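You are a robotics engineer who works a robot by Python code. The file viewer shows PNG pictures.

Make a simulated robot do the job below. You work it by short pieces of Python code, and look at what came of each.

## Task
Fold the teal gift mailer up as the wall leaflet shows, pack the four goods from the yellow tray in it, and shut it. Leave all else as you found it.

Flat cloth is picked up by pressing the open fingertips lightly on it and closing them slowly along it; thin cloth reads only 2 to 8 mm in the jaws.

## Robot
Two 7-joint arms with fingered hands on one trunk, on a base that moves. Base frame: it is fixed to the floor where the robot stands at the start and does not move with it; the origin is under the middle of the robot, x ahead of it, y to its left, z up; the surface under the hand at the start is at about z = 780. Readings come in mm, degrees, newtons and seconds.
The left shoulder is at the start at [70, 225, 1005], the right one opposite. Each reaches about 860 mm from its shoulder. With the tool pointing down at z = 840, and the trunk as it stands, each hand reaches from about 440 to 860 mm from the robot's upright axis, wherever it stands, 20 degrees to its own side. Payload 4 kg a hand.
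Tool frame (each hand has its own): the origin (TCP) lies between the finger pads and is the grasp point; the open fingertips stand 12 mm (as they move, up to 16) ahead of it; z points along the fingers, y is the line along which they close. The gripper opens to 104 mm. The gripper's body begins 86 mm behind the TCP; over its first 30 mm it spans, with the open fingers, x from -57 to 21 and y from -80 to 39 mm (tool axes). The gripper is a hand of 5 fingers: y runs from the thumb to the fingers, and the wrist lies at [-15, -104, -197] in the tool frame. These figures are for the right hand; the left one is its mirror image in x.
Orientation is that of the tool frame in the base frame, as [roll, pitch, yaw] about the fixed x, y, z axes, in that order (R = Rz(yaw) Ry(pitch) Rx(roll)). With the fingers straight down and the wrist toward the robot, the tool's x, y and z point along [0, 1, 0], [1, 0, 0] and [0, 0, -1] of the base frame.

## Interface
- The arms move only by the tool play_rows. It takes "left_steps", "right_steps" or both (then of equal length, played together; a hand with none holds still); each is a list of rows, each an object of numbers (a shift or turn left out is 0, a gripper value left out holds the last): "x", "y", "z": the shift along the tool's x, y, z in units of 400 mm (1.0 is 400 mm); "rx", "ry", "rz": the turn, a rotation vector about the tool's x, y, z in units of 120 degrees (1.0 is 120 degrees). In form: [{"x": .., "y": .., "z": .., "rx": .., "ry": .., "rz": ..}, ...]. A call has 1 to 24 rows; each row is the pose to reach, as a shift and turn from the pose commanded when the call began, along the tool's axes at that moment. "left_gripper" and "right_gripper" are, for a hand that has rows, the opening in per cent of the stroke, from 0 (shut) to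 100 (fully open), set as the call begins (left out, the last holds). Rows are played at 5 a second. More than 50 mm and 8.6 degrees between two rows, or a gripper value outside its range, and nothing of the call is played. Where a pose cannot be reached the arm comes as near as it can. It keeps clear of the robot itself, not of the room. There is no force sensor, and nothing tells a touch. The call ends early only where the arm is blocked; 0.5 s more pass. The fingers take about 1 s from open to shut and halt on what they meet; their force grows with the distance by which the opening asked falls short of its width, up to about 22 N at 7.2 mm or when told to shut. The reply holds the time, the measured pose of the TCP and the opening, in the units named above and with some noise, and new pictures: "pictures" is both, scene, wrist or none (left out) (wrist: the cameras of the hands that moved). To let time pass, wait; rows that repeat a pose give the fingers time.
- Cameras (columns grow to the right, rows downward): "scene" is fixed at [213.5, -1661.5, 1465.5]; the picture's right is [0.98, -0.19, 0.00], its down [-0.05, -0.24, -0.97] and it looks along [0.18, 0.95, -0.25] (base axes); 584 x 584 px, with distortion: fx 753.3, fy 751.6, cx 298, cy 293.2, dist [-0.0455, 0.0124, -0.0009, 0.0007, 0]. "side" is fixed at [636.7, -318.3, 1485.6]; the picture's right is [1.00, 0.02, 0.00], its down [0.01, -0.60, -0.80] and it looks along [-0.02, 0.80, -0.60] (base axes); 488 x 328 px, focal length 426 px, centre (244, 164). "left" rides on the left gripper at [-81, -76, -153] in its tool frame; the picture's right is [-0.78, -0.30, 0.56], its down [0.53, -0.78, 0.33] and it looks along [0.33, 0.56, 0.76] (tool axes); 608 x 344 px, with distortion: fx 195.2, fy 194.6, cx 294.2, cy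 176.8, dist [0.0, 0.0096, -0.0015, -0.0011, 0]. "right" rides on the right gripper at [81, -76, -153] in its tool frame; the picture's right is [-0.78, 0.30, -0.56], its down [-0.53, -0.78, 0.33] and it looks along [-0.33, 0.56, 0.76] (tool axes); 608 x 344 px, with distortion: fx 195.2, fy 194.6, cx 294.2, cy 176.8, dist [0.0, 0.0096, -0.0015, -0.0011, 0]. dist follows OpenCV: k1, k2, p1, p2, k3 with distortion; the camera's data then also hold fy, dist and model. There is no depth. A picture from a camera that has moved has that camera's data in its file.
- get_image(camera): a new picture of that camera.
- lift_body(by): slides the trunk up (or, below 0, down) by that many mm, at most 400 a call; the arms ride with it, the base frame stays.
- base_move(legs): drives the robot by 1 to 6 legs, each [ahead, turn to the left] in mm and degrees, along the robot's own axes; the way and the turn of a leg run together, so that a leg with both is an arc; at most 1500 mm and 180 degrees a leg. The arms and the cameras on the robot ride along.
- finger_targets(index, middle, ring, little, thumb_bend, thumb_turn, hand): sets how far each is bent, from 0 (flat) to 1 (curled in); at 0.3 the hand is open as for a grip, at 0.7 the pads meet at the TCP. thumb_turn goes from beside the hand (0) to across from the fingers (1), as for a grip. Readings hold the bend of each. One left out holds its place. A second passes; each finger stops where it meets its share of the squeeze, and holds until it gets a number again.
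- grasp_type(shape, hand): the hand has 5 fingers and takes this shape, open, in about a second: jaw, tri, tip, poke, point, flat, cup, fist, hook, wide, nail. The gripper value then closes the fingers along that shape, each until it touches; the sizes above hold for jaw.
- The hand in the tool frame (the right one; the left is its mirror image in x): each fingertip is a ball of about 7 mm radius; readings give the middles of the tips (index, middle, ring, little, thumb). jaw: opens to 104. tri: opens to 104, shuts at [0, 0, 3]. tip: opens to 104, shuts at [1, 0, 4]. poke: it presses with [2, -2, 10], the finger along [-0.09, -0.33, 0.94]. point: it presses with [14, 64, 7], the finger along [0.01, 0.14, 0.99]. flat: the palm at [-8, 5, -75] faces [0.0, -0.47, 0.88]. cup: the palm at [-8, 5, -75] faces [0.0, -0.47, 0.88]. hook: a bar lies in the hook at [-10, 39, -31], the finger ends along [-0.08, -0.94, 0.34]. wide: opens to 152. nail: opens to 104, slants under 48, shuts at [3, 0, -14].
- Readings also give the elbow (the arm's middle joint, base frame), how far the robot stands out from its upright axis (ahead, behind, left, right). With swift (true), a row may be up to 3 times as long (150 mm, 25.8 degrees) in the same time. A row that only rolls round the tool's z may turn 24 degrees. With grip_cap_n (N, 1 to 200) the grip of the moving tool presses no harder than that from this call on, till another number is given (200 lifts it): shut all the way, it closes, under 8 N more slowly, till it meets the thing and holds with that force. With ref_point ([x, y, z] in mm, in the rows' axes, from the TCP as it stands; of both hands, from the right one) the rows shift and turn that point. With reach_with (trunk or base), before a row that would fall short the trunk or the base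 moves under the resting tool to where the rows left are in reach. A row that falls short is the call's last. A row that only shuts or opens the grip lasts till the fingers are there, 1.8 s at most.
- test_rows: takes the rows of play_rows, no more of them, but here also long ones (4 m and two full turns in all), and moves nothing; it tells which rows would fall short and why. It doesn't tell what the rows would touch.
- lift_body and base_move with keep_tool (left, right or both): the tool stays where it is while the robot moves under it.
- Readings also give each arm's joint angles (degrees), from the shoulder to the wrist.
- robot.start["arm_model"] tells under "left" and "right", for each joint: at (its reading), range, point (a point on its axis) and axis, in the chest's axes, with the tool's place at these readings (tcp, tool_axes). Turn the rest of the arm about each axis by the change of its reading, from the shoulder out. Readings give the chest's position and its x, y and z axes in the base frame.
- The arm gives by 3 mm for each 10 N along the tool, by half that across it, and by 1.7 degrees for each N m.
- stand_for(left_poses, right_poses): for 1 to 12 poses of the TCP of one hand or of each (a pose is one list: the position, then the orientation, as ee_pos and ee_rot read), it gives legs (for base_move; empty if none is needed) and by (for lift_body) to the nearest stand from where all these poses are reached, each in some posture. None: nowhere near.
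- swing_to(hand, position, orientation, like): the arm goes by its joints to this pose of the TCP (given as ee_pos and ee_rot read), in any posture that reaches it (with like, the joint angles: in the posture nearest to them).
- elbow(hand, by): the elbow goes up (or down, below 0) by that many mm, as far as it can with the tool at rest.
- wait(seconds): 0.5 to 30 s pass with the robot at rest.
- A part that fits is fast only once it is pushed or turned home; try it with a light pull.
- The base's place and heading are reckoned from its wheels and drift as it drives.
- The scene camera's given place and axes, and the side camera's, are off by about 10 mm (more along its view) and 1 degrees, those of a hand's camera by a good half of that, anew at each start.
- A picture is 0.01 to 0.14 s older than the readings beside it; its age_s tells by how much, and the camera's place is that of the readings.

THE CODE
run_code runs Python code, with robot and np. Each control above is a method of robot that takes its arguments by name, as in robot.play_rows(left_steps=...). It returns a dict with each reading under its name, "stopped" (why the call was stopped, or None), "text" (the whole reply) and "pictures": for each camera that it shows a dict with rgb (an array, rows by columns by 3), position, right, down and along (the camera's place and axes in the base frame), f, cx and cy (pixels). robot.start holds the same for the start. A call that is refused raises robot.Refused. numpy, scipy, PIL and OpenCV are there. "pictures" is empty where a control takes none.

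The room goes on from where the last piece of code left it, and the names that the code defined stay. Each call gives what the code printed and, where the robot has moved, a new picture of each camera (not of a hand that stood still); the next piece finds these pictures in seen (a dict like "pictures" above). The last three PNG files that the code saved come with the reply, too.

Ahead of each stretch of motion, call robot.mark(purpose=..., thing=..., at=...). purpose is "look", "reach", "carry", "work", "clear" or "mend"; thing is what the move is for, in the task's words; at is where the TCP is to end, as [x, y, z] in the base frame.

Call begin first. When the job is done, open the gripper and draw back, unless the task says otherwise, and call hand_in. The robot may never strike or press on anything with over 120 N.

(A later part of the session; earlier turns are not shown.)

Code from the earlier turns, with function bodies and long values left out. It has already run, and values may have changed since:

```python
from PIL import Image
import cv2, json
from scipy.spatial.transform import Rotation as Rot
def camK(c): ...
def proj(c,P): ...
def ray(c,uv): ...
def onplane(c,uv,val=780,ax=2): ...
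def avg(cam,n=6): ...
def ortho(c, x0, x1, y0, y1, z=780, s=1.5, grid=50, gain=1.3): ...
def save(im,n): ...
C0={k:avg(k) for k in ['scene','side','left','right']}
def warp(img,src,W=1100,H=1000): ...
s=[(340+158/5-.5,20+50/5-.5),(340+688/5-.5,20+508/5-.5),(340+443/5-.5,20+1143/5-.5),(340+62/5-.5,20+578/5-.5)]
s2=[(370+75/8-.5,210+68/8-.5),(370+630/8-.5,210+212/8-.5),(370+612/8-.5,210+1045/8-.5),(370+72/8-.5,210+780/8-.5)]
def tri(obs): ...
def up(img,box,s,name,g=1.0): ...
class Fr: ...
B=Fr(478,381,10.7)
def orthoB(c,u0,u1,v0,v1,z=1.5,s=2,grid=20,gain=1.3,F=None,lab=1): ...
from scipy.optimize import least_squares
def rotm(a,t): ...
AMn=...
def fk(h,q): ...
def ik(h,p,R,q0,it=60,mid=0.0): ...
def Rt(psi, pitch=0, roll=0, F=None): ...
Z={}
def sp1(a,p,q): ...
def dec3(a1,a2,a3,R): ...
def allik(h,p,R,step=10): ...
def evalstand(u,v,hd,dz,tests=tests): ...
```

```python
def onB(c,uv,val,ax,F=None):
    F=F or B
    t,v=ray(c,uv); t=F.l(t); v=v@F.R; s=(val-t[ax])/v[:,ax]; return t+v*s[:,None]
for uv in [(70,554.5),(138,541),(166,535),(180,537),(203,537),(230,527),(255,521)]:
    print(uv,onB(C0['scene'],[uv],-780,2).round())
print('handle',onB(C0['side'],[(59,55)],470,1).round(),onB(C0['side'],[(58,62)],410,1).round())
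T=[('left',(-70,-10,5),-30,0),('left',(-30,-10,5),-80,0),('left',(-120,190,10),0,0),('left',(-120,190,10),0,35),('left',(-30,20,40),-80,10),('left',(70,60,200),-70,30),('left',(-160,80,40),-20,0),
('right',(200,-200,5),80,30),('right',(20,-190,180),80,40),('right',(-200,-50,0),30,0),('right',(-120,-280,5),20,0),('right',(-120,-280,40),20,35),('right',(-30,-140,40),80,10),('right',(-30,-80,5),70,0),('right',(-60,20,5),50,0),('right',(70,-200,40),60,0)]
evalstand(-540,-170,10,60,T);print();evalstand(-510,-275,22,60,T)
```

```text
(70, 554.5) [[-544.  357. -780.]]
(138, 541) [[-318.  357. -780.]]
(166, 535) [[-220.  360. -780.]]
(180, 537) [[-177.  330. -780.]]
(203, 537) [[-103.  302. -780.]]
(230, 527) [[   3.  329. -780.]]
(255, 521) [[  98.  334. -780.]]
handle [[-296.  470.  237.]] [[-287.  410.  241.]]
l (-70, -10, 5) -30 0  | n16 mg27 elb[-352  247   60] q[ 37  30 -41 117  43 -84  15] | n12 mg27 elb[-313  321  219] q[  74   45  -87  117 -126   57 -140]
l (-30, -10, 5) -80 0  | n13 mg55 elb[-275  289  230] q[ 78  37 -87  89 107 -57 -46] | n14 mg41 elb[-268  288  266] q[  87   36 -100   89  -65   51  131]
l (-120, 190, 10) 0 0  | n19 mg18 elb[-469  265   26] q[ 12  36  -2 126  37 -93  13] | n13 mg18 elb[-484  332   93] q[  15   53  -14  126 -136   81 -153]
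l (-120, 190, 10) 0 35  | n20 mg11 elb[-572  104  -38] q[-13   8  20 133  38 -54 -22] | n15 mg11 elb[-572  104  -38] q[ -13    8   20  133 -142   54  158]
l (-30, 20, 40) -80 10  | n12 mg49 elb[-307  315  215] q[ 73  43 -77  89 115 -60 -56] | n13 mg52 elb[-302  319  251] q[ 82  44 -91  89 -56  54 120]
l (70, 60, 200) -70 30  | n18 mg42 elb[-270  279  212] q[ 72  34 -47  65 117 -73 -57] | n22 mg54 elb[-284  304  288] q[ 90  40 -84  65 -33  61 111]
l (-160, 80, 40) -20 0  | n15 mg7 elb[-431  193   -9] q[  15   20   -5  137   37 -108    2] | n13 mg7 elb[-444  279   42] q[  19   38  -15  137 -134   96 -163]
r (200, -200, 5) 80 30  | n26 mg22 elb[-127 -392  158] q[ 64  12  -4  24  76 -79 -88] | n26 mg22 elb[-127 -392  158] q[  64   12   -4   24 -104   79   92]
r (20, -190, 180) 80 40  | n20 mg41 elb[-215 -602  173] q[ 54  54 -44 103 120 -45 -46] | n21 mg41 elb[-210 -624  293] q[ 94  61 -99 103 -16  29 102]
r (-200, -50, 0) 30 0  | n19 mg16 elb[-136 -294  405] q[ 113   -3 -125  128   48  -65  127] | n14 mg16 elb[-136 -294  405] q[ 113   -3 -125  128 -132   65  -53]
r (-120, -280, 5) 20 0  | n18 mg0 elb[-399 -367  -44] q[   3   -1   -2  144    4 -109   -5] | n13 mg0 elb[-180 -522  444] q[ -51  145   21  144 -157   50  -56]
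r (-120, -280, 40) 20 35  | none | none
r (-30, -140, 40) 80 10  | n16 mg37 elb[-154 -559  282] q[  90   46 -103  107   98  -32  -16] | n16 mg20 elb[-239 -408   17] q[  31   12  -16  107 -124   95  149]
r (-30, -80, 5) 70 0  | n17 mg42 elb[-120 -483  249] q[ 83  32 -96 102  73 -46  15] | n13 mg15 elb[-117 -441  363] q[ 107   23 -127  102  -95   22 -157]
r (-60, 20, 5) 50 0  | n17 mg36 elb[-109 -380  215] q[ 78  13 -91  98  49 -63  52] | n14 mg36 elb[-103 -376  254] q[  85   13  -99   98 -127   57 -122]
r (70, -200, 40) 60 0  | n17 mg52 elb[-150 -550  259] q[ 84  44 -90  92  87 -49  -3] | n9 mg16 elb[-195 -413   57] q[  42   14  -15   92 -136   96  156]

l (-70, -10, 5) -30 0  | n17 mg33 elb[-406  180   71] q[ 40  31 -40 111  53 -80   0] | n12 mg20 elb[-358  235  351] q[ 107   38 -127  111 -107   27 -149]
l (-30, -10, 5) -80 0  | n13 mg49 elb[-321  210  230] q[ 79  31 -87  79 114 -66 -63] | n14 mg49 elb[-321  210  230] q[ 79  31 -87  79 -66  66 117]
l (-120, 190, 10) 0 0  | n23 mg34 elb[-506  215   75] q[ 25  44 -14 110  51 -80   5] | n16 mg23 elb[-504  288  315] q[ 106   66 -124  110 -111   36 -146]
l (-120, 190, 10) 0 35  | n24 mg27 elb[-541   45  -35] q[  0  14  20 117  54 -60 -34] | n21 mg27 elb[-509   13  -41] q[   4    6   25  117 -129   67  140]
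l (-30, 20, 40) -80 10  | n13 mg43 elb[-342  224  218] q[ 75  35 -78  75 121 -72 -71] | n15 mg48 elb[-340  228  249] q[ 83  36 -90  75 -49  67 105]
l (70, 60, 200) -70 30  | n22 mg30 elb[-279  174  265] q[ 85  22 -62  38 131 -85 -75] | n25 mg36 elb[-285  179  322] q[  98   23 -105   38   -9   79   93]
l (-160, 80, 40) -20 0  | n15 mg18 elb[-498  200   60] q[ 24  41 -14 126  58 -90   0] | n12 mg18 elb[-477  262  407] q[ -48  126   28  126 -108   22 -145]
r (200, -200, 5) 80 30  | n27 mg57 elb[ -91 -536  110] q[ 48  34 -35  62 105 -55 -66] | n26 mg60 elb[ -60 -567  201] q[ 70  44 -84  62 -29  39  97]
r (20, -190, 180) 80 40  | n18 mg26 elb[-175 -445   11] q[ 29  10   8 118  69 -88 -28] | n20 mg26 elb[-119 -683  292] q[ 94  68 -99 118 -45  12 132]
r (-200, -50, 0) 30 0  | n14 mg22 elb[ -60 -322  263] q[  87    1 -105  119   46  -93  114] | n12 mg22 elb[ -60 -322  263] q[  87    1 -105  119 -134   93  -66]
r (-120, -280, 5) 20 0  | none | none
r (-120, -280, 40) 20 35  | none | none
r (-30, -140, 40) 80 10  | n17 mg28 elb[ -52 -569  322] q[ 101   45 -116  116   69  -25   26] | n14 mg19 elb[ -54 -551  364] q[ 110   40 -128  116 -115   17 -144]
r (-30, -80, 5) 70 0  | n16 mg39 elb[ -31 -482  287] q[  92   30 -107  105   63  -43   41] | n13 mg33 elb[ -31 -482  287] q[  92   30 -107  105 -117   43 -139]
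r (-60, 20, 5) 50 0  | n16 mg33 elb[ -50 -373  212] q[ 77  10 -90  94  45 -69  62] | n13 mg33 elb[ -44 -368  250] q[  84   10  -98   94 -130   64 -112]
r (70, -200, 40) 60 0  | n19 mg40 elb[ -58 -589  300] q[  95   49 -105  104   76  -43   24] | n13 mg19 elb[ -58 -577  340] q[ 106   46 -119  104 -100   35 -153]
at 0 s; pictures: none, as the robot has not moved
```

```python
from scipy.ndimage import map_coordinates, gaussian_filter
def teal(img):
    f=img.astype(float); return (f[...,1]+f[...,2])/2-f[...,0]
def corr(c,x):
    K,d,R,t=camK(c); c=dict(c)
    R2=Rot.from_rotvec(np.radians(x[3:6])).as_matrix()@R
    c['position']=t+R.T@x[:3]; c['right'],c['down'],c['along']=R2; return c
def segs(d):
    Hf,E,I,a1,a2,D,T,Tw,f1,f2=d;S=[]
    for s in (1,-1):
        S+=[((-Hf,s*20),(-Hf,s*105),(-1,0)),((-128,s*E),(-88,s*E),(0,s)),((-a1,s*205),(-a2,s*262),(-1,0)),((a1,s*205),(a2,s*262),(1,0)),
            ((-15,s*I),(15,s*I),(0,s)),((88,s*E),(128,s*E),(0,s)),((226,s*D),(264,s*D),(0,s)),((f1,s*115),(f2,s*162),(.95,s*.33)),((305,s*Tw),(338,s*Tw),(0,s)),((T,s*5),(T,s*70),(1,0))]
    P=[];N=[]
    for a,b,n in S:
        for t in np.linspace(0,1,6): P.append(list(np.array(a)*(1-t)+np.array(b)*t)+[1.0]);N.append(list(n)+[0])
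    return np.array(P,float),np.array(N,float)
d0=np.array([150,180,269.5,71.5,69,170,365,98,288,272.])
def edge_meas(c,Pw,Nw,rng=5,ch=None):
    img=c['rgb'].astype(float); ch=img[...,0]
    T=teal(c['rgb'])
    p=proj(c,Pw); n=proj(c,Pw+Nw)-p; tt=proj(c,Pw+np.cross([0,0,1],Nw))-p
    tt/=np.linalg.norm(tt,axis=1,keepdims=True); m=np.c_[-tt[:,1],tt[:,0]]; m*=np.sign((m*n).sum(1))[:,None]
    s=np.arange(-rng-2,rng+2.01,.25);out=[]
    for i in range(len(p)):
        if not np.isfinite(p[i]).all() or not(4<p[i,0]<ch.shape[1]-4 and 4<p[i,1]<ch.shape[0]-4):continue
        pr=np.mean([map_coordinates(ch,[p[i,1]+s*m[i,1]+k*tt[i,1],p[i,0]+s*m[i,0]+k*tt[i,0]],order=1) for k in(-1,0,1)],0)
        tl=map_coordinates(T,[p[i,1]+s*m[i,1],p[i,0]+s*m[i,0]],order=1)
        g=pr[8:]-pr[:-8]; j=g.argmax()
        if g[j]<35 or tl[max(j-3,0)]<25 or j<2 or j>len(g)-3: continue
        lo,hi=pr[max(j-3,0)],pr[min(j+11,len(pr)-1)]; k=np.argmax(pr[j:]>(lo+hi)/2)+j
        sk=s[k-1]+.25*((lo+hi)/2-pr[k-1])/(pr[k]-pr[k-1]+1e-9)
        out.append((i,p[i]+sk*m[i],m[i]))
    return out
S0=robot.start
def Tpose(r,h): return np.array(r[h+'_ee_pos'],float),Rot.from_euler('xyz',r[h+'_ee_rot'],degrees=True).as_matrix()
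def tips(r,h):
    p,R=Tpose(r,h); return np.array(r[h+'_fingertips'])@R.T+p
def overlay(c,lines=(),pts=(),box=None,s=3,g=1.5):
    H,W=c['rgb'].shape[:2]; box=box or (0,0,W,H)
    im=Image.fromarray(np.clip(c['rgb']*g,0,255).astype(np.uint8)).crop(box); im=np.array(im.resize((int(im.width*s),int(im.height*s)),Image.BICUBIC))
    f=lambda P:(proj(c,P)-box[:2]+.5)*s-.5
    for L in lines:
        L=np.asarray(L,float); Q=np.concatenate([np.linspace(L[i],L[i+1],6) for i in range(len(L)-1)]); q=f(Q)
        if np.isfinite(q).all() and np.abs(q).max()<2e4: cv2.polylines(im,[(q*16).astype(np.int32)],False,(255,60,60),1,cv2.LINE_AA,4)
    for P in pts:
        q=f(np.asarray(P,float))
        if np.isfinite(q).all():
            r=7*c['f']/np.linalg.norm(P-c['position'])*s
            cv2.circle(im,(int(q[0]*16),int(q[1]*16)),int(r*16),(255,255,0),1,cv2.LINE_AA,4)
    return im
names=['left','right','side','scene']
sig={'left':[4,4,4,.5,.5,.5],'right':[4,4,4,.5,.5,.5],'side':[8,8,14,.8,.8,.8],'scene':[8,8,14,.8,.8,.8]}
x=np.r_[np.zeros(24),478,381,10.7,780,d0]
x[18:24]=0
for it,rg in enumerate([12,6,3,2]):
    F=Fr(*x[24:28]);P,N=segs(x[28:]); M={}
    for k,nm in enumerate(names): M[nm]=edge_meas(corr(C0[nm],x[6*k:6*k+6]),F.w(P),N@F.R.T,rg)
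    def res(x):
        F=Fr(*x[24:28]);P,N=segs(x[28:]);r=[]
        for k,nm in enumerate(names):
            p=proj(corr(C0[nm],x[6*k:6*k+6]),F.w(P))
            r+=[(p[i]-q)@m/.4 for i,q,m in M[nm]]
            r+=list(x[6*k:6*k+6]/sig[nm])
        r.append((x[27]-780)/2)
        return np.array(r)
    o=least_squares(res,x,loss='soft_l1');x=o.x
    print({k:len(v) for k,v in M.items()},np.sqrt(np.mean(o.fun**2)).round(2))
print(x[:24].reshape(4,6).round(2),x[24:28].round(2),x[28:].round(1))
tp=list(tips(S0,'left'))+list(tips(S0,'right'))
P,N=segs(x[28:]);F=Fr(*x[24:28]);L=[F.w(P[i:i+6]) for i in range(0,len(P),6)]
save(overlay(corr(C0['scene'],x[18:24]),L,tp,(130,220,410,410),5),'a.png')
save(overlay(corr(C0['side'],x[12:18]),L,tp,(30,100,370,328),4),'b.png')
save(np.hstack([overlay(corr(C0['left'],x[0:6]),[],tp[:5],(225,130,355,310),5),overlay(corr(C0['right'],x[6:12]),[],tp[5:],(255,130,385,310),5)]),'c.png')
```

```text
{'left': 98, 'right': 39, 'side': 71, 'scene': 23} 2.17
{'left': 97, 'right': 41, 'side': 77, 'scene': 60} 0.38
{'left': 98, 'right': 40, 'side': 79, 'scene': 60} 0.37
{'left': 98, 'right': 40, 'side': 78, 'scene': 61} 0.38
[[  1.31  -2.69   6.38  -0.13  -0.23  -0.17]
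 [  0.52   1.96  -5.92  -0.02   0.14   0.46]
 [  0.72 -10.69   0.87   0.51   0.27   0.07]
 [ -1.57  -9.15  -2.7   -0.74   0.49  -0.76]] [478.24 379.57  11.01 779.36] [149.8 180.4 268.8  71.2  69.6 168.4 365.2  98.  284.6 267.8]
at 0 s; pictures: a.png, b.png, c.png
```

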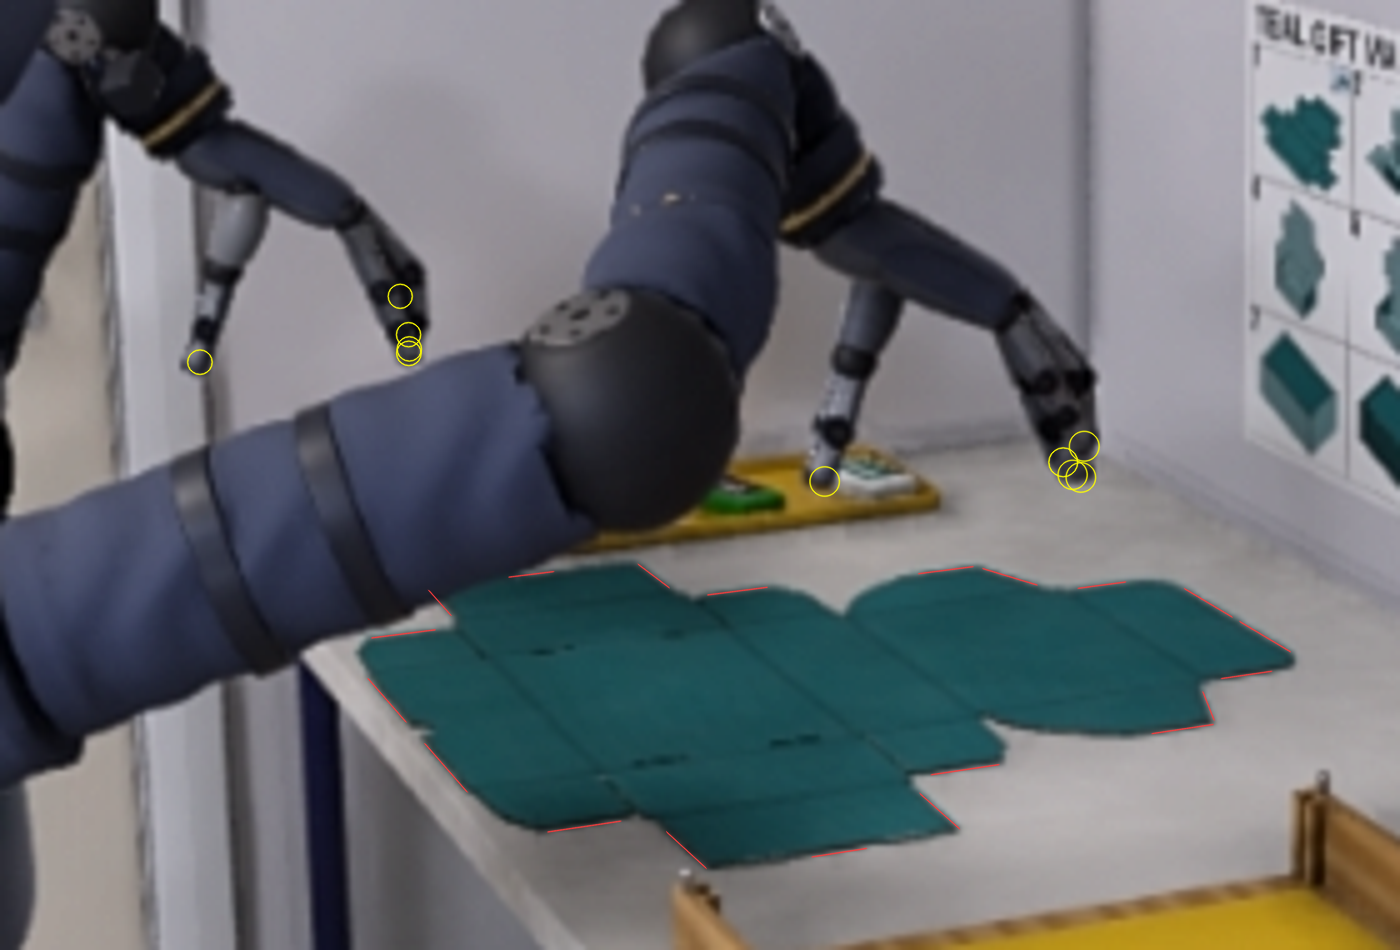

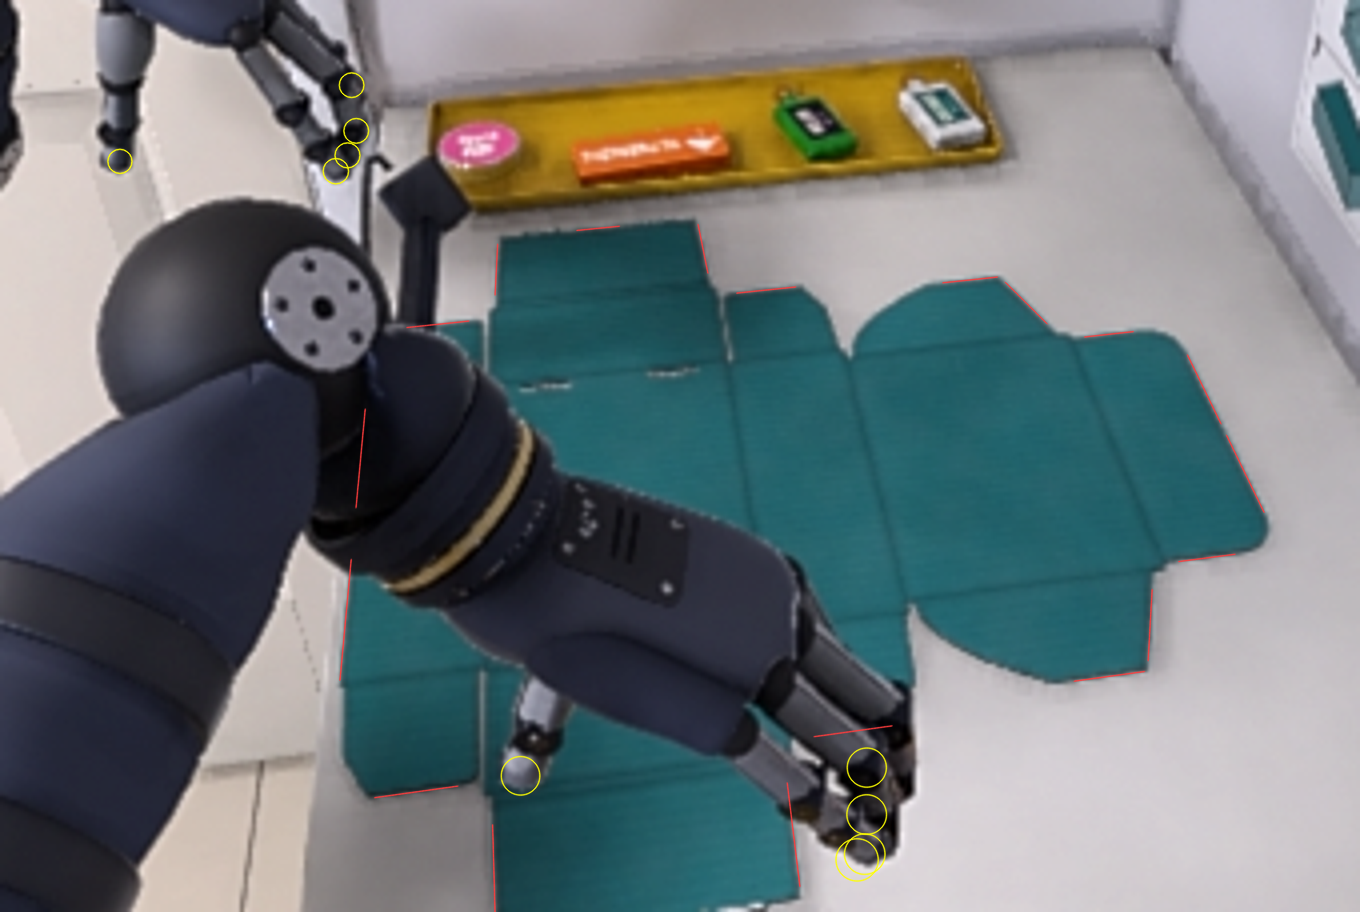

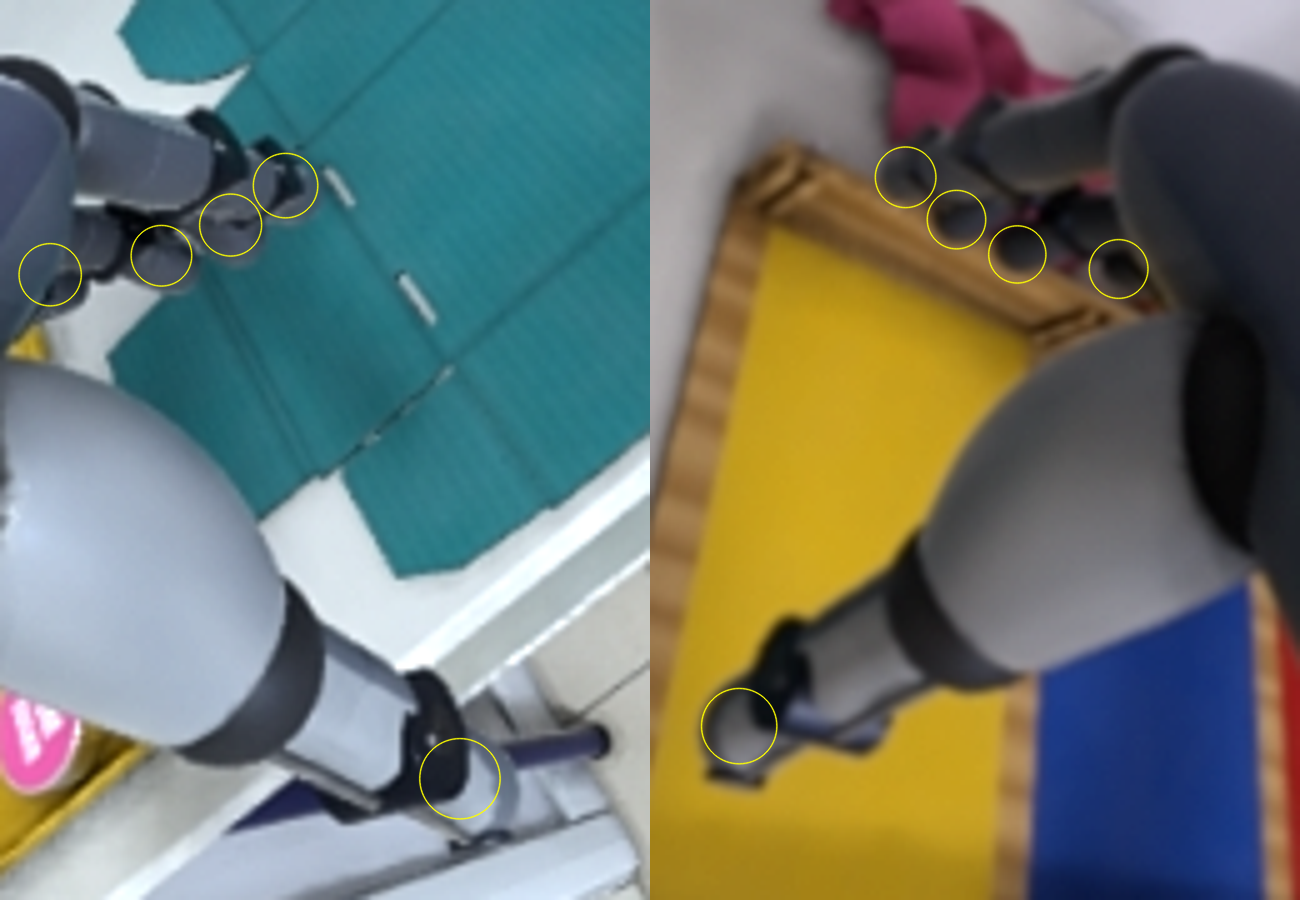

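```python
def px(p,box,s): return (np.array(p,float)+.5)/s-.5+np.array(box[:2])
TL,TR=tips(S0,'left'),tips(S0,'right')
OB=[('scene',TL[4],px((197,361),(130,220),5),.5),('scene',TR[4],px((822,475),(130,220),5),.5),('side',TL[4],px((119,158),(30,100),4),.6),('side',TR[4],px((521,776),(30,100),4),.6),('side',TL[0],px((335,168),(30,100),4),.7)]
for i,p in enumerate([(288,192),(232,233),(167,263),(58,283),(470,793)]): OB.append(('left',TL[i],px(p,(225,130),5),1.))
for i,p in enumerate([(905,178),(958,222),(1018,257),(1120,270),(740,738)]): OB.append(('right',TR[i],px((p[0]-650,p[1]),(255,130),5),1.))
def res2(x):
    r=list(res(x))
    for nm,P,uv,sg in OB:
        k=names.index(nm); r+=list((proj(corr(C0[nm],x[6*k:6*k+6]),P)-uv)/sg)
    return np.array(r)
o=least_squares(res2,x,loss='soft_l1');x=o.x
print(x[:24].reshape(4,6).round(2),x[24:28].round(2),x[28:].round(1),o.fun[-30:].round(1))
CX={nm:x[6*k:6*k+6].copy() for k,nm in enumerate(names)}
B=Fr(*x[24:28]); B0=B
K0={nm:corr(C0[nm],CX[nm]) for nm in names}
for uv in [(70,554.5),(138,541),(166,535),(180,537),(203,537),(230,527),(255,521)]:
    print(uv,onB(K0['scene'],[uv],-780,2).round())
print('left cam leg foot',onB(K0['left'],[px((848,1035),(225,130),7)],-780,2).round())
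print('handle',onB(K0['side'],[(59,55)],470,1).round())
print('table end',onB(K0['side'],[(130,126.5),(300,112)],0,2).round())
print('table front',onB(K0['side'],[px((305,900),(30,100),4),px((322,720),(30,100),4)],0,2).round(),onB(K0['left'],[px((700,920),(230,20),5),px((1200,520),(230,20),5)],0,2).round())
for i in range(4):
    p,e=tri([(K0['side'],s[i]),(K0['scene'],s2[i])]);print(B.l(p).round(),e)
```

```text
[[ 0.13 -4.23  7.35 -0.12 -0.31 -0.26]
 [ 0.8   1.27 -4.42  0.01  0.24  0.42]
 [-0.48 -9.05  2.9   0.44  0.17  0.08]
 [-0.62 -6.2   4.01 -0.81  0.49 -0.77]] [479.29 379.44  10.93 779.87] [149.3 180.1 268.4  71.   69.5 168.1 364.   97.8 283.6 266.8] [-0.5  0.1  0.1  2.  -1.   0.7 -0.8 -0.4 -0.6  0.6  0.2 -0.   0.3 -0.3
 -0.6 -0.2 -1.1 -0.2 -0.5 -0.3  0.2  0.2 -0.1 -0.1  0.1 -0.1  0.1  0.2
 -0.4 -0.9]
(70, 554.5) [[-564.  473. -780.]]
(138, 541) [[-330.  470. -780.]]
(166, 535) [[-229.  471. -780.]]
(180, 537) [[-186.  439. -780.]]
(203, 537) [[-109.  408. -780.]]
(230, 527) [[  -1.  435. -780.]]
(255, 521) [[  96.  440. -780.]]
left cam leg foot [[-111.  416. -780.]]
handle [[-297.  470.  237.]]
table end [[-143.  452.    0.]
 [ 399.  450.    0.]]
table front [[-156. -231.    0.]
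 [-156. -129.    0.]] [[-149.   30.    0.]
 [-150. -163.    0.]]
[484. 226. 348.] [array([0.2, 0. ]), array([-0.2, -0. ])]
[ 481. -197.  352.] [array([-1.5,  0.3]), array([ 0.7, -0.3])]
[ 483. -197.   52.] [array([-0.5, -0. ]), array([ 0.3, -0.1])]
[484. 224.  49.] [array([0.4, 0.1]), array([-0.3, -0. ])]
at 0 s; pictures: none, as the robot has not moved
```

```python
LOG=[]
ST={'r':S0}
def keep(r):
    ST['r']=r; LOG.append({k:v for k,v in r.items() if k!='pictures'}); return r
def show(r=None,hs=('left','right'),F=None):
    r=r or ST['r'];F=F or B
    print('t',r['time_s'],'stopped',r['stopped'])
    for h in hs:
        p,R=Tpose(r,h); s=''
        if h in CMD: s=f"lag {((p-CMD[h][0])@F.R).round(1)} rot {np.degrees(Rot.from_matrix(R@CMD[h][1].T).as_rotvec()@F.R).round(1)}"
        print(h,'tcp',F.l(p).round(1),s,'grip',r[h+'_grip_width'],'bend',r[h+'_bend'],'\n   tips',F.l(tips(r,h)).round(1).tolist(),'\n   q',r[h+'_joint angles'],'elb',F.l(r[h+'_elbow']).round())
CMD={}
robot.mark(purpose='reach',thing='teal gift mailer',at=B.w([15,45,5]).round().tolist())
r=keep(robot.lift_body(by=120))
r=keep(robot.base_move(legs=[[-210,0],[0,25],[215,0]]))
print(r['text']); show()
```

```text
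time_s: 6.9
left_ee_pos: [55.8, 602.7, 1105.0]
left_ee_rot: [-180.0, 0.0, 115.4]
left_grip_width: 103.5
left_shape: jaw
left_bend: [0.3, 0.3, 0.3, 0.3, 0.3, 0.97]
left_fingertips: [[-6.0, 57.6, 3.0], [10.9, 59.0, 4.4], [28.0, 60.0, 0.0], [43.1, 57.1, -19.5], [-0.4, -59.2, 2.6]]
left_joint angles: [-14.6, 71.2, 76.6, 131.4, 96.9, -115.1, 25.6]
left_elbow: [-200.9, 607.7, 1040.4]
right_ee_pos: [481.3, 375.0, 1123.5]
right_ee_rot: [180.0, 0.0, 115.4]
right_grip_width: 103.8
right_shape: jaw
right_bend: [0.3, 0.3, 0.3, 0.3, 0.3, 0.97]
right_fingertips: [[6.1, 58.6, 2.2], [-11.2, 59.0, 3.9], [-28.3, 58.8, 0.6], [-42.9, 56.8, -18.6], [-0.3, -59.4, 2.5]]
right_joint angles: [108.3, 9.9, -79.3, 82.9, -109.2, 94.7, -109.6]
right_elbow: [438.8, 24.0, 1232.2]
trunk travel left (down, up): [-620.0, 320.0]
robot x, y, heading: [-16.1, 93.9, 25.1]
stands out: [647.0, 270.0, 610.0, 329.0]
chest position: [-18.3, 95.4, 1124.4]
chest axes: [[0.903, 0.4296, 0.0004], [-0.4296, 0.903, -0.0002], [-0.0005, 0.0, 1.0]]
t 6.9 stopped None
left tcp [-373.4  299.5  325.1]  grip 103.5 bend [0.3, 0.3, 0.3, 0.3, 0.3, 0.97] 
   tips [[-316.2, 308.1, 322.1], [-319.0, 324.8, 320.7], [-322.3, 341.6, 325.1], [-328.9, 355.5, 344.6], [-430.7, 284.4, 322.5]] 
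   q [-14.6, 71.2, 76.6, 131.4, 96.9, -115.1, 25.6] elb [-625.  353.  261.]
right tcp [  1.1  -4.7 343.6]  grip 103.8 bend [0.3, 0.3, 0.3, 0.3, 0.3, 0.97] 
   tips [[56.4, 15.8, 341.4], [61.1, -0.8, 339.7], [65.1, -17.5, 343.0], [66.8, -32.1, 362.2], [-56.3, -19.9, 341.1]] 
   q [108.3, 9.9, -79.3, 82.9, -109.2, 94.7, -109.6] elb [-107. -341.  452.]
at 7 s; pictures: scene, right, left, side
```

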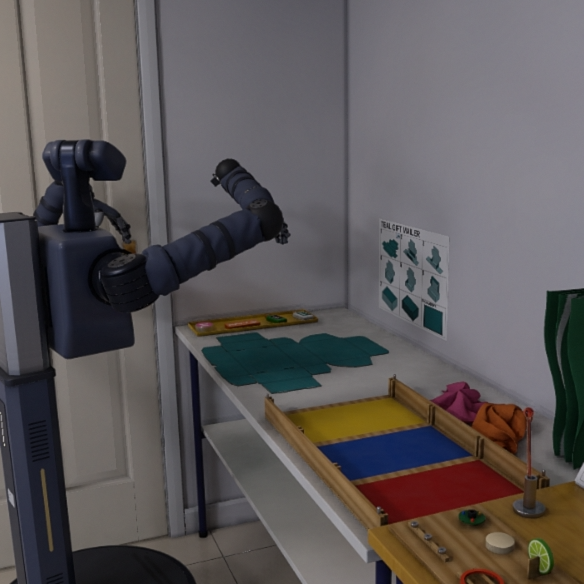

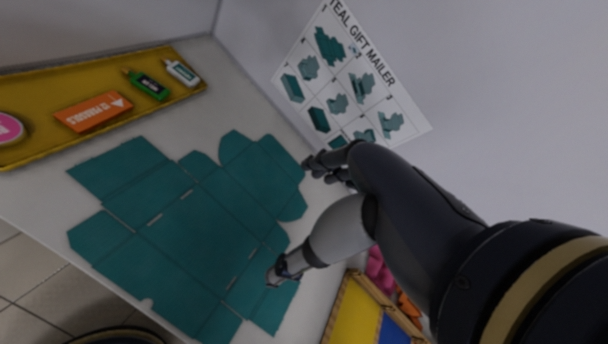

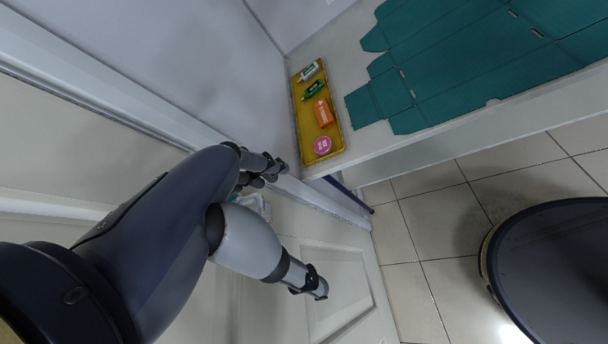

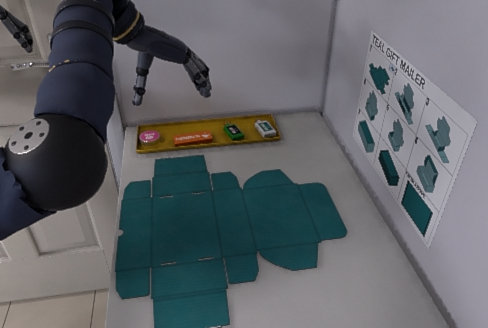

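```python
def avg(cam,n=6):
    a=[];cs=[];rs=[]
    for i in range(n):
        r=robot.get_image(camera=cam); c=r['pictures'][cam]; a.append(c['rgb'].astype(float)); cs.append(c); rs.append(r)
    c=dict(c); c['rgb']=np.mean(a,0).round().astype(np.uint8)
    for k in ('position','right','down','along'): c[k]=np.mean([q[k] for q in cs],0)
    c['sd']=np.std([q['position'] for q in cs],0); c['rs']=[{k:v for k,v in r.items() if k!='pictures'} for r in rs]
    return c
C1={k:avg(k,8) for k in names}
print({k:c['sd'].round(2) for k,c in C1.items()}); print(C1['left']['rs'][0].keys())
S1=ST['r']
def odo(c,o):  # move a camera by a planar transform o=(dx,dy,dyaw) about the blank
    c=dict(c);R=Rot.from_euler('z',o[2],degrees=True).as_matrix()
    c['position']=R@(c['position']-B0.o)+B0.o+[o[0],o[1],0]
    for k in('right','down','along'): c[k]=R@c[k]
    return c
def odop(P,o): return (np.asarray(P)-B0.o)@Rot.from_euler('z',o[2],degrees=True).as_matrix().T+B0.o+[o[0],o[1],0]
y=np.r_[x,0,0,0,np.zeros(24)]
views=[('left',0),('right',0),('side',0),('scene',0),('left',1),('right',1),('side',1),('scene',1)]
def getcam(y,nm,st):
    k=names.index(nm); c=(C0,C1)[st][nm]; e=y[6*k:6*k+6].copy()
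    if k<2: e+=y[41+6*(2*st+k):47+6*(2*st+k)]
    c=corr(c,e)
    return odo(c,y[38:41]) if st==1 and k<2 else c
for rg in [6,3,2]:
    F=Fr(*y[24:28]);P,N=segs(y[28:38]); M={v:edge_meas(getcam(y,*v),F.w(P),N@F.R.T,rg) for v in views}
    def res3(y):
        F=Fr(*y[24:28]);P,N=segs(y[28:38]);r=[]
        for v in views:
            p=proj(getcam(y,*v),F.w(P)); r+=[(p[i]-q)@m/.4 for i,q,m in M[v]]
        for k,nm in enumerate(names): r+=list(y[6*k:6*k+6]/sig[nm])
        r.append((y[27]-780)/3); r+=list(y[38:41]/[10,10,1]); r+=list(y[41:]/np.tile([.5,.5,.5,.1,.1,.1],4))
        for nm,Pp,uv,sg in OB: r+=list((proj(getcam(y,nm,0),Pp)-uv)/sg)
        return np.array(r)
    o=least_squares(res3,y,loss='soft_l1');y=o.x
    print({k:len(v) for k,v in M.items()},np.sqrt(np.mean(o.fun**2)).round(2))
print(y[:24].reshape(4,6).round(2),y[24:28].round(2),y[28:38].round(1),'odo',y[38:41].round(2),y[41:].reshape(4,6).round(2))
tp=odop(np.r_[tips(S1,'left'),tips(S1,'right')],y[38:41])
save(overlay(getcam(y,'side',1),[],tp,(0,0,300,170),4),'a.png')
save(overlay(getcam(y,'scene',1),[],tp,(90,140,330,280),5),'b.png')
up(C1['right']['rgb'],(0,0,440,200),3.2,'c.png',1.7)
```

```text
{'left': array([0., 0., 0.]), 'right': array([0., 0., 0.]), 'side': array([0., 0., 0.]), 'scene': array([0., 0., 0.])}
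dict_keys(['stopped', 'text', 'taken'])
{('left', 0): 99, ('right', 0): 41, ('side', 0): 78, ('scene', 0): 60, ('left', 1): 60, ('right', 1): 97, ('side', 1): 110, ('scene', 1): 72} 0.39
{('left', 0): 97, ('right', 0): 40, ('side', 0): 78, ('scene', 0): 60, ('left', 1): 60, ('right', 1): 101, ('side', 1): 110, ('scene', 1): 69} 0.37
{('left', 0): 98, ('right', 0): 41, ('side', 0): 76, ('scene', 0): 59, ('left', 1): 60, ('right', 1): 101, ('side', 1): 110, ('scene', 1): 73} 0.37
[[ 0.07 -4.15  7.19 -0.1  -0.42 -0.27]
 [-0.32  1.54 -5.29 -0.04 -0.03  0.49]
 [ 0.08 -9.07  2.33  0.44  0.19  0.03]
 [ 1.06 -5.58  1.9  -0.82  0.53 -0.78]] [479.48 379.18  10.92 779.87] [149.6 180.2 268.5  71.1  69.  168.2 364.   97.8 283.5 266.8] odo [ 1.35 -4.93 -0.15] [[-0.05 -0.04  0.   -0.03  0.07  0.01]
 [ 0.06 -0.01 -0.1   0.01  0.02 -0.02]
 [ 0.05 -0.01  0.05  0.03 -0.1  -0.02]
 [-0.06  0.04  0.05 -0.01 -0.02  0.03]]
at 7 s; pictures: a.png, b.png, c.png
```

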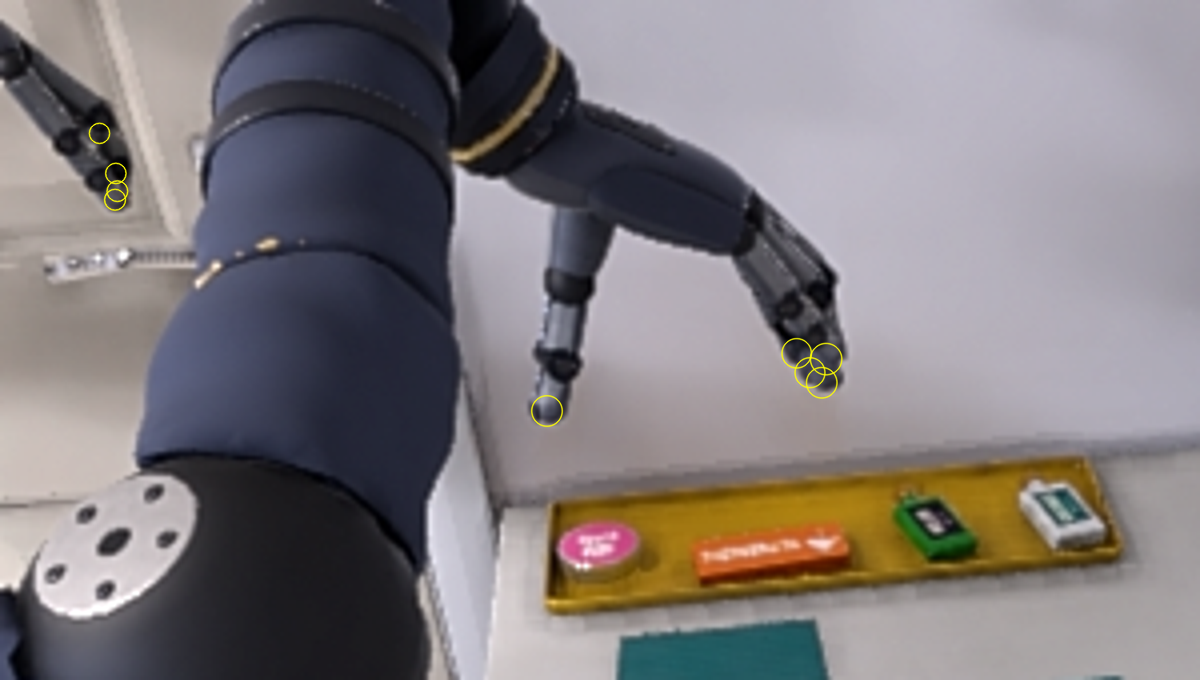

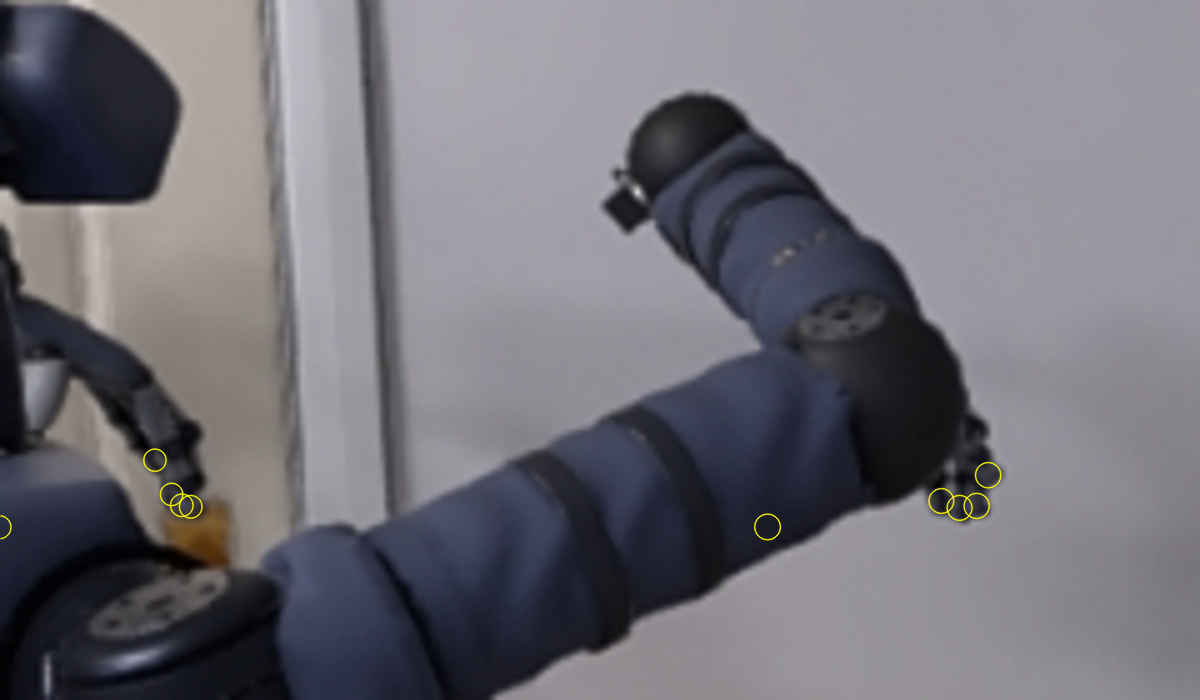

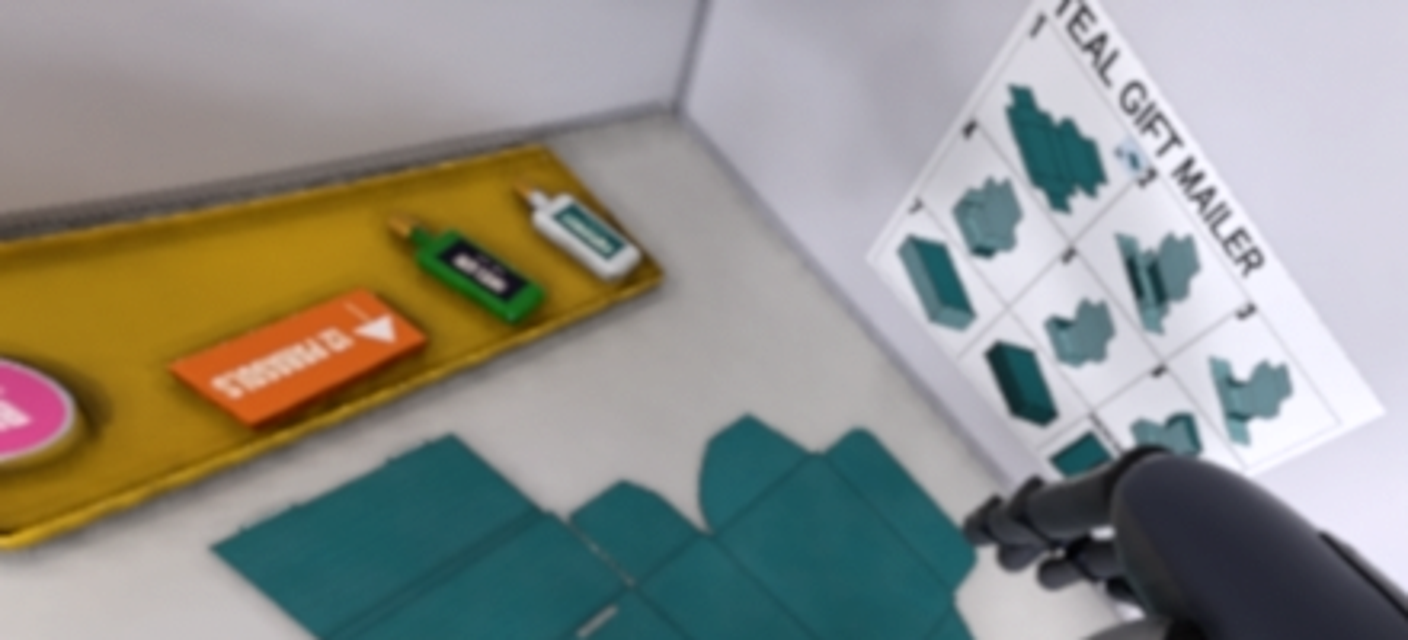

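```python
from scipy.spatial.transform import Slerp
CX={nm:y[6*k:6*k+6].copy() for k,nm in enumerate(names)}
B0=Fr(*y[24:28]); od=y[38:41]
oi=np.r_[-(Rot.from_euler('z',-od[2],degrees=True).as_matrix()[:2,:2]@od[:2]),-od[2]]
FIX={nm:odo(corr(C0[nm],CX[nm]),oi) for nm in('side','scene')}
T=Fr(B0.o[0]+oi[0],B0.o[1]+oi[1],B0.a+oi[2],780.0); B=T
def cal(nm,c):
    if nm in FIX: d=dict(FIX[nm]); d['rgb']=c['rgb']; return d
    return corr(c,CX[nm])
def pic(nm,n=3): return cal(nm,avg(nm,n))
def sub(F,u,v,a=0): o=F.w([u,v,0]); return Fr(o[0],o[1],F.a+a,o[2])
def chest(r=None):
    r=r or ST['r']; return np.array(r['chest position']),np.array(r['chest axes']).T
def postures(h,p,R,sg=-1):
    c,Rc=chest(); return [(m,q,c+Rc@e) for m,q,e in allik(h,Rc.T@(p-c),Rc.T@R) if np.sign(q[5])==sg]
def best(h,p,R,lab=''):
    s=postures(h,p,R)
    if not s: print(lab,h,'unreachable'); return None
    m,q,e=max(s,key=lambda x:x[0]); W=p+R@np.array([15 if h=='left' else -15,-104,-197])
    print(lab,h,len(s),'mg',round(m),'q',q.round().astype(int),'elb',T.l(e).round(),'wrist',T.l(W).round()); return q
def at(P,R,tip): return (np.asarray(P,float)-R@np.asarray(tip,float),R)
def interp(a,b,t): return (a[0]+(b[0]-a[0])*t,(Rot.from_rotvec(Rot.from_matrix(b[1]@a[1].T).as_rotvec()*t)).as_matrix()@a[1])
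def dist(a,b): return np.linalg.norm(a[0]-b[0]),np.degrees(Rot.from_matrix(b[1]@a[1].T).magnitude())
def line(a,b,mm=30,dg=7,n=None):
    d,g=dist(a,b); n=n or max(1,int(np.ceil(max(d/mm,g/dg)))); return [interp(a,b,(i+1)/n) for i in range(n)]
def path(a,ws,mm=30,dg=7,blend=True):
    out=[]
    for w in ws: out+=line(a,w,mm,dg); a=w
    return out
def smooth(a,ws,mm=35,dg=7.5,k=2,ease=True):
    # rounded path through waypoints, evenly resampled
    P=[a]+path(a,ws,4,1)
    for _ in range(k*20):
        P=[P[0]]+[interp(P[i],interp(P[i-1],P[i+1],.5),.6) for i in range(1,len(P)-1)]+[P[-1]]
    c=np.r_[0,np.cumsum([max(dist(P[i],P[i+1])[0]/mm,dist(P[i],P[i+1])[1]/dg) for i in range(len(P)-1)])]
    n=int(np.ceil(c[-1])); w=np.ones(n)
    if ease: w=np.r_[.55,np.ones(max(n-1,0)),.5]
    s=np.cumsum(w)/w.sum()*c[-1]; out=[]
    for x in s:
        i=min(np.searchsorted(c,x)-1,len(P)-2); out.append(interp(P[i],P[i+1],min(1,(x-c[i])/max(c[i+1]-c[i],1e-9))))
    return out
def torows(base,poses):
    p0,R0=base;rows=[]
    for p,R in poses:
        d=R0.T@(p-p0)/400; w=np.degrees(Rot.from_matrix(R0.T@R).as_rotvec())/120
        rows.append(dict(zip(['x','y','z','rx','ry','rz'],[float(round(v,6)) for v in np.r_[d,w]])))
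    return rows
def play(left=None,right=None,lg=None,rg=None,**kw):
    seq={h:list(s) for h,s in(('left',left),('right',right)) if s}; n=max(len(s) for s in seq.values())
    for h in seq: seq[h]+= [seq[h][-1]]*(n-len(seq[h]))
    for i in range(0,n,24):
        a=dict(kw)
        for h in seq: a[h+'_steps']=torows(CMD[h],seq[h][i:i+24])
        if i==0 and lg is not None:a['left_gripper']=lg
        if i==0 and rg is not None:a['right_gripper']=rg
        r=keep(robot.play_rows(**a))
        for h in seq: CMD[h]=seq[h][i:i+24][-1]
        if r['stopped']: print('STOPPED',r['text']); break
    extra=[l for l in r['text'].split('\n') if not any(l.startswith(k) for k in r)]
    if extra: print('TEXT',extra)
    return r
def test(left=None,right=None):
    seq={h:list(s) for h,s in(('left',left),('right',right)) if s}; n=max(len(s) for s in seq.values())
    idx=np.unique(np.linspace(0,n-1,min(n,24)).round().astype(int))
    r=robot.test_rows(**{h+'_steps':torows(CMD[h],[s[min(i,len(s)-1)] for i in idx]) for h,s in seq.items()}); print(r['text'])
def mark(p,t,pose): robot.mark(purpose=p,thing=t,at=[round(float(v)) for v in pose[0]])
for h in('left','right'): CMD[h]=Tpose(ST['r'],h)
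Bn=sub(T,-28,-50)
PT=np.array([14,63,0.]);PD=np.array([.01,.14,.99])
for o in [(65,10,-30),(60,15,-30),(50,20,-20),(75,5,-38),(90,0,-40)]:
    R=Rt(*o,F=T); d=T.R.T@R@PD; print(o,d.round(2),'slant',np.degrees(np.arctan2(d[0],-d[2])).round())
    for P in[(-165,-70,-20),(-35,-70,62)]: best('right',*at(Bn.w(P),R,PT))
for F in(T,Bn):
    for u in(20,-42): best('left',F.w([u,45,12]),Rt(-75,F=T))
```

```text
(65, 10, -30) [ 0.56  0.06 -0.82] slant 34.0
 right 17 mg 4 q [-39  -2 -24 140  -9 -50 -47] elb [-609. -417.   75.] wrist [-343. -267.  133.]
 right 15 mg 7 q [ -5  -6 -13 137   3 -80 -48] elb [-434. -355.   16.] wrist [-213. -267.  215.]
(60, 15, -30) [ 0.6   0.07 -0.8 ] slant 37.0
 right 18 mg 6 q [-43  -2 -25 138 -15 -39 -38] elb [-627. -424.   90.] wrist [-361. -264.  116.]
 right 16 mg 6 q [-10  -5 -15 138  -1 -70 -43] elb [-465. -363.   18.] wrist [-231. -264.  198.]
(50, 20, -20) [ 0.54  0.13 -0.83] slant 33.0
 right 18 mg 7 q [-44  -1 -25 137 -16 -35 -25] elb [-634. -427.   96.] wrist [-367. -266.  106.]
 right 17 mg 6 q [-13  -5 -15 138  -1 -67 -30] elb [-478. -368.   20.] wrist [-237. -266.  188.]
(75, 5, -38) [ 0.63  0.05 -0.77] slant 39.0
 right 17 mg 3 q [-37  -2 -23 141  -5 -52 -62] elb [-602. -415.   70.] wrist [-335. -270.  138.]
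 right 15 mg 7 q [ -3  -5 -12 137   6 -81 -61] elb [-424. -354.   16.] wrist [-205. -270.  220.]
(90, 0, -40) [ 0.63  0.14 -0.76] slant 39.0
 right 16 mg 3 q [-30  -2 -16 141  12 -65 -81] elb [-567. -406.   49.] wrist [-297. -287.  150.]
 right 16 mg 11 q [  4  -3  -6 133  20 -90 -75] elb [-382. -357.   18.] wrist [-167. -287.  232.]
 left 17 mg 50 q [ 75  27 -88  64 114 -60 -64] elb [-281.  250.  268.] wrist [  8. 149. 209.]
 left 15 mg 55 q [ 74  38 -89  83 109 -55 -55] elb [-323.  293.  269.] wrist [-54. 149. 209.]
 left 16 mg 51 q [ 73  28 -87  76 106 -56 -52] elb [-286.  253.  259.] wrist [-20.  99. 209.]
 left 14 mg 51 q [ 63  36 -75  93  92 -60 -42] elb [-333.  283.  222.] wrist [-82.  99. 209.]
at 7 s; pictures: none, as the robot has not moved
```

```python
Rr=Rt(25,20,F=T)
for P in[(-152,-50,-15),(-130,-50,35),(-35,-50,62)]: best('right',*at(Bn.w(P),Rr,(0,-25,-3)))
pr=(T.w([-150,-130,140]),Rt(25,10,F=T))
for m,q,e in postures('right',*pr): print(round(m),q.round(),T.l(e).round())
RL=Rt(-75,F=T)
Lh=(T.w([20,65,35]),RL)
Lp=smooth(CMD['left'],[(T.w([-60,110,170]),Rt(-60,F=T)),(T.w([20,65,80]),RL),Lh],mm=42,dg=7.5)
print(len(Lp)); test(left=Lp)
```

```text
right 18 mg 16 q [  80   13 -128  128    5  -96  123] elb [ -97. -365.  274.] wrist [-301. -173.  140.]
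 right 19 mg 12 q [  97    9 -132  132   18  -90  132] elb [ -93. -343.  371.] wrist [-279. -173.  190.]
 right 18 mg 21 q [  92   26 -118  123   16  -76  110] elb [ -92. -440.  348.] wrist [-184. -173.  217.]
1 [   8.  -17.  -33.  143.  -27. -110.    0.] [-388. -270.   38.]
1 [ 150.  -10. -144.  143.   36.  -46.  163.] [-266. -280.  617.]
1 [ 145.   -2. -141.  143.   40.  -52.  153.] [-229. -312.  604.]
1 [ 139.    5. -137.  143.   43.  -58.  144.] [-194. -344.  582.]
1 [ 132.   11. -132.  143.   44.  -65.  136.] [-163. -373.  553.]
1 [ 125.   17. -127.  143.   45.  -72.  129.] [-137. -399.  517.]
1 [ 116.   22. -120.  143.   44.  -78.  122.] [-117. -422.  475.]
1 [ 107.   26. -112.  143.   43.  -85.  115.] [-103. -440.  428.]
1 [  98.   29. -104.  143.   40.  -92.  107.] [ -97. -453.  379.]
1 [ 87.  30. -95. 143.  37. -98. 100.] [ -97. -460.  328.]
1 [  76.   30.  -85.  143.   33. -103.   92.] [-104. -462.  277.]
1 [  66.   29.  -76.  143.   29. -108.   83.] [-118. -459.  228.]
1 [  56.   26.  -68.  143.   23. -113.   74.] [-138. -449.  181.]
1 [  13.  -10.  -36.  143.  -20. -114.   10.] [-348. -302.   33.]
15
left hand would fall short: row 13, 14, 15 (row 13: joint 1, 2 at its end (1 is at the shoulder); short by 41.0 mm and 5.0 degrees; another posture of the arm reaches the last pose; with reach_with the robot looks for a place from which the rows are in reach)
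left fingertips at the last pose, as now bent (base frame): [[506.0, 397.0, 812.0], [522.0, 403.0, 811.0], [538.0, 410.0, 815.0], [550.0, 419.0, 834.0], [460.0, 504.0, 813.0]]
at 7 s; pictures: scene, side
```

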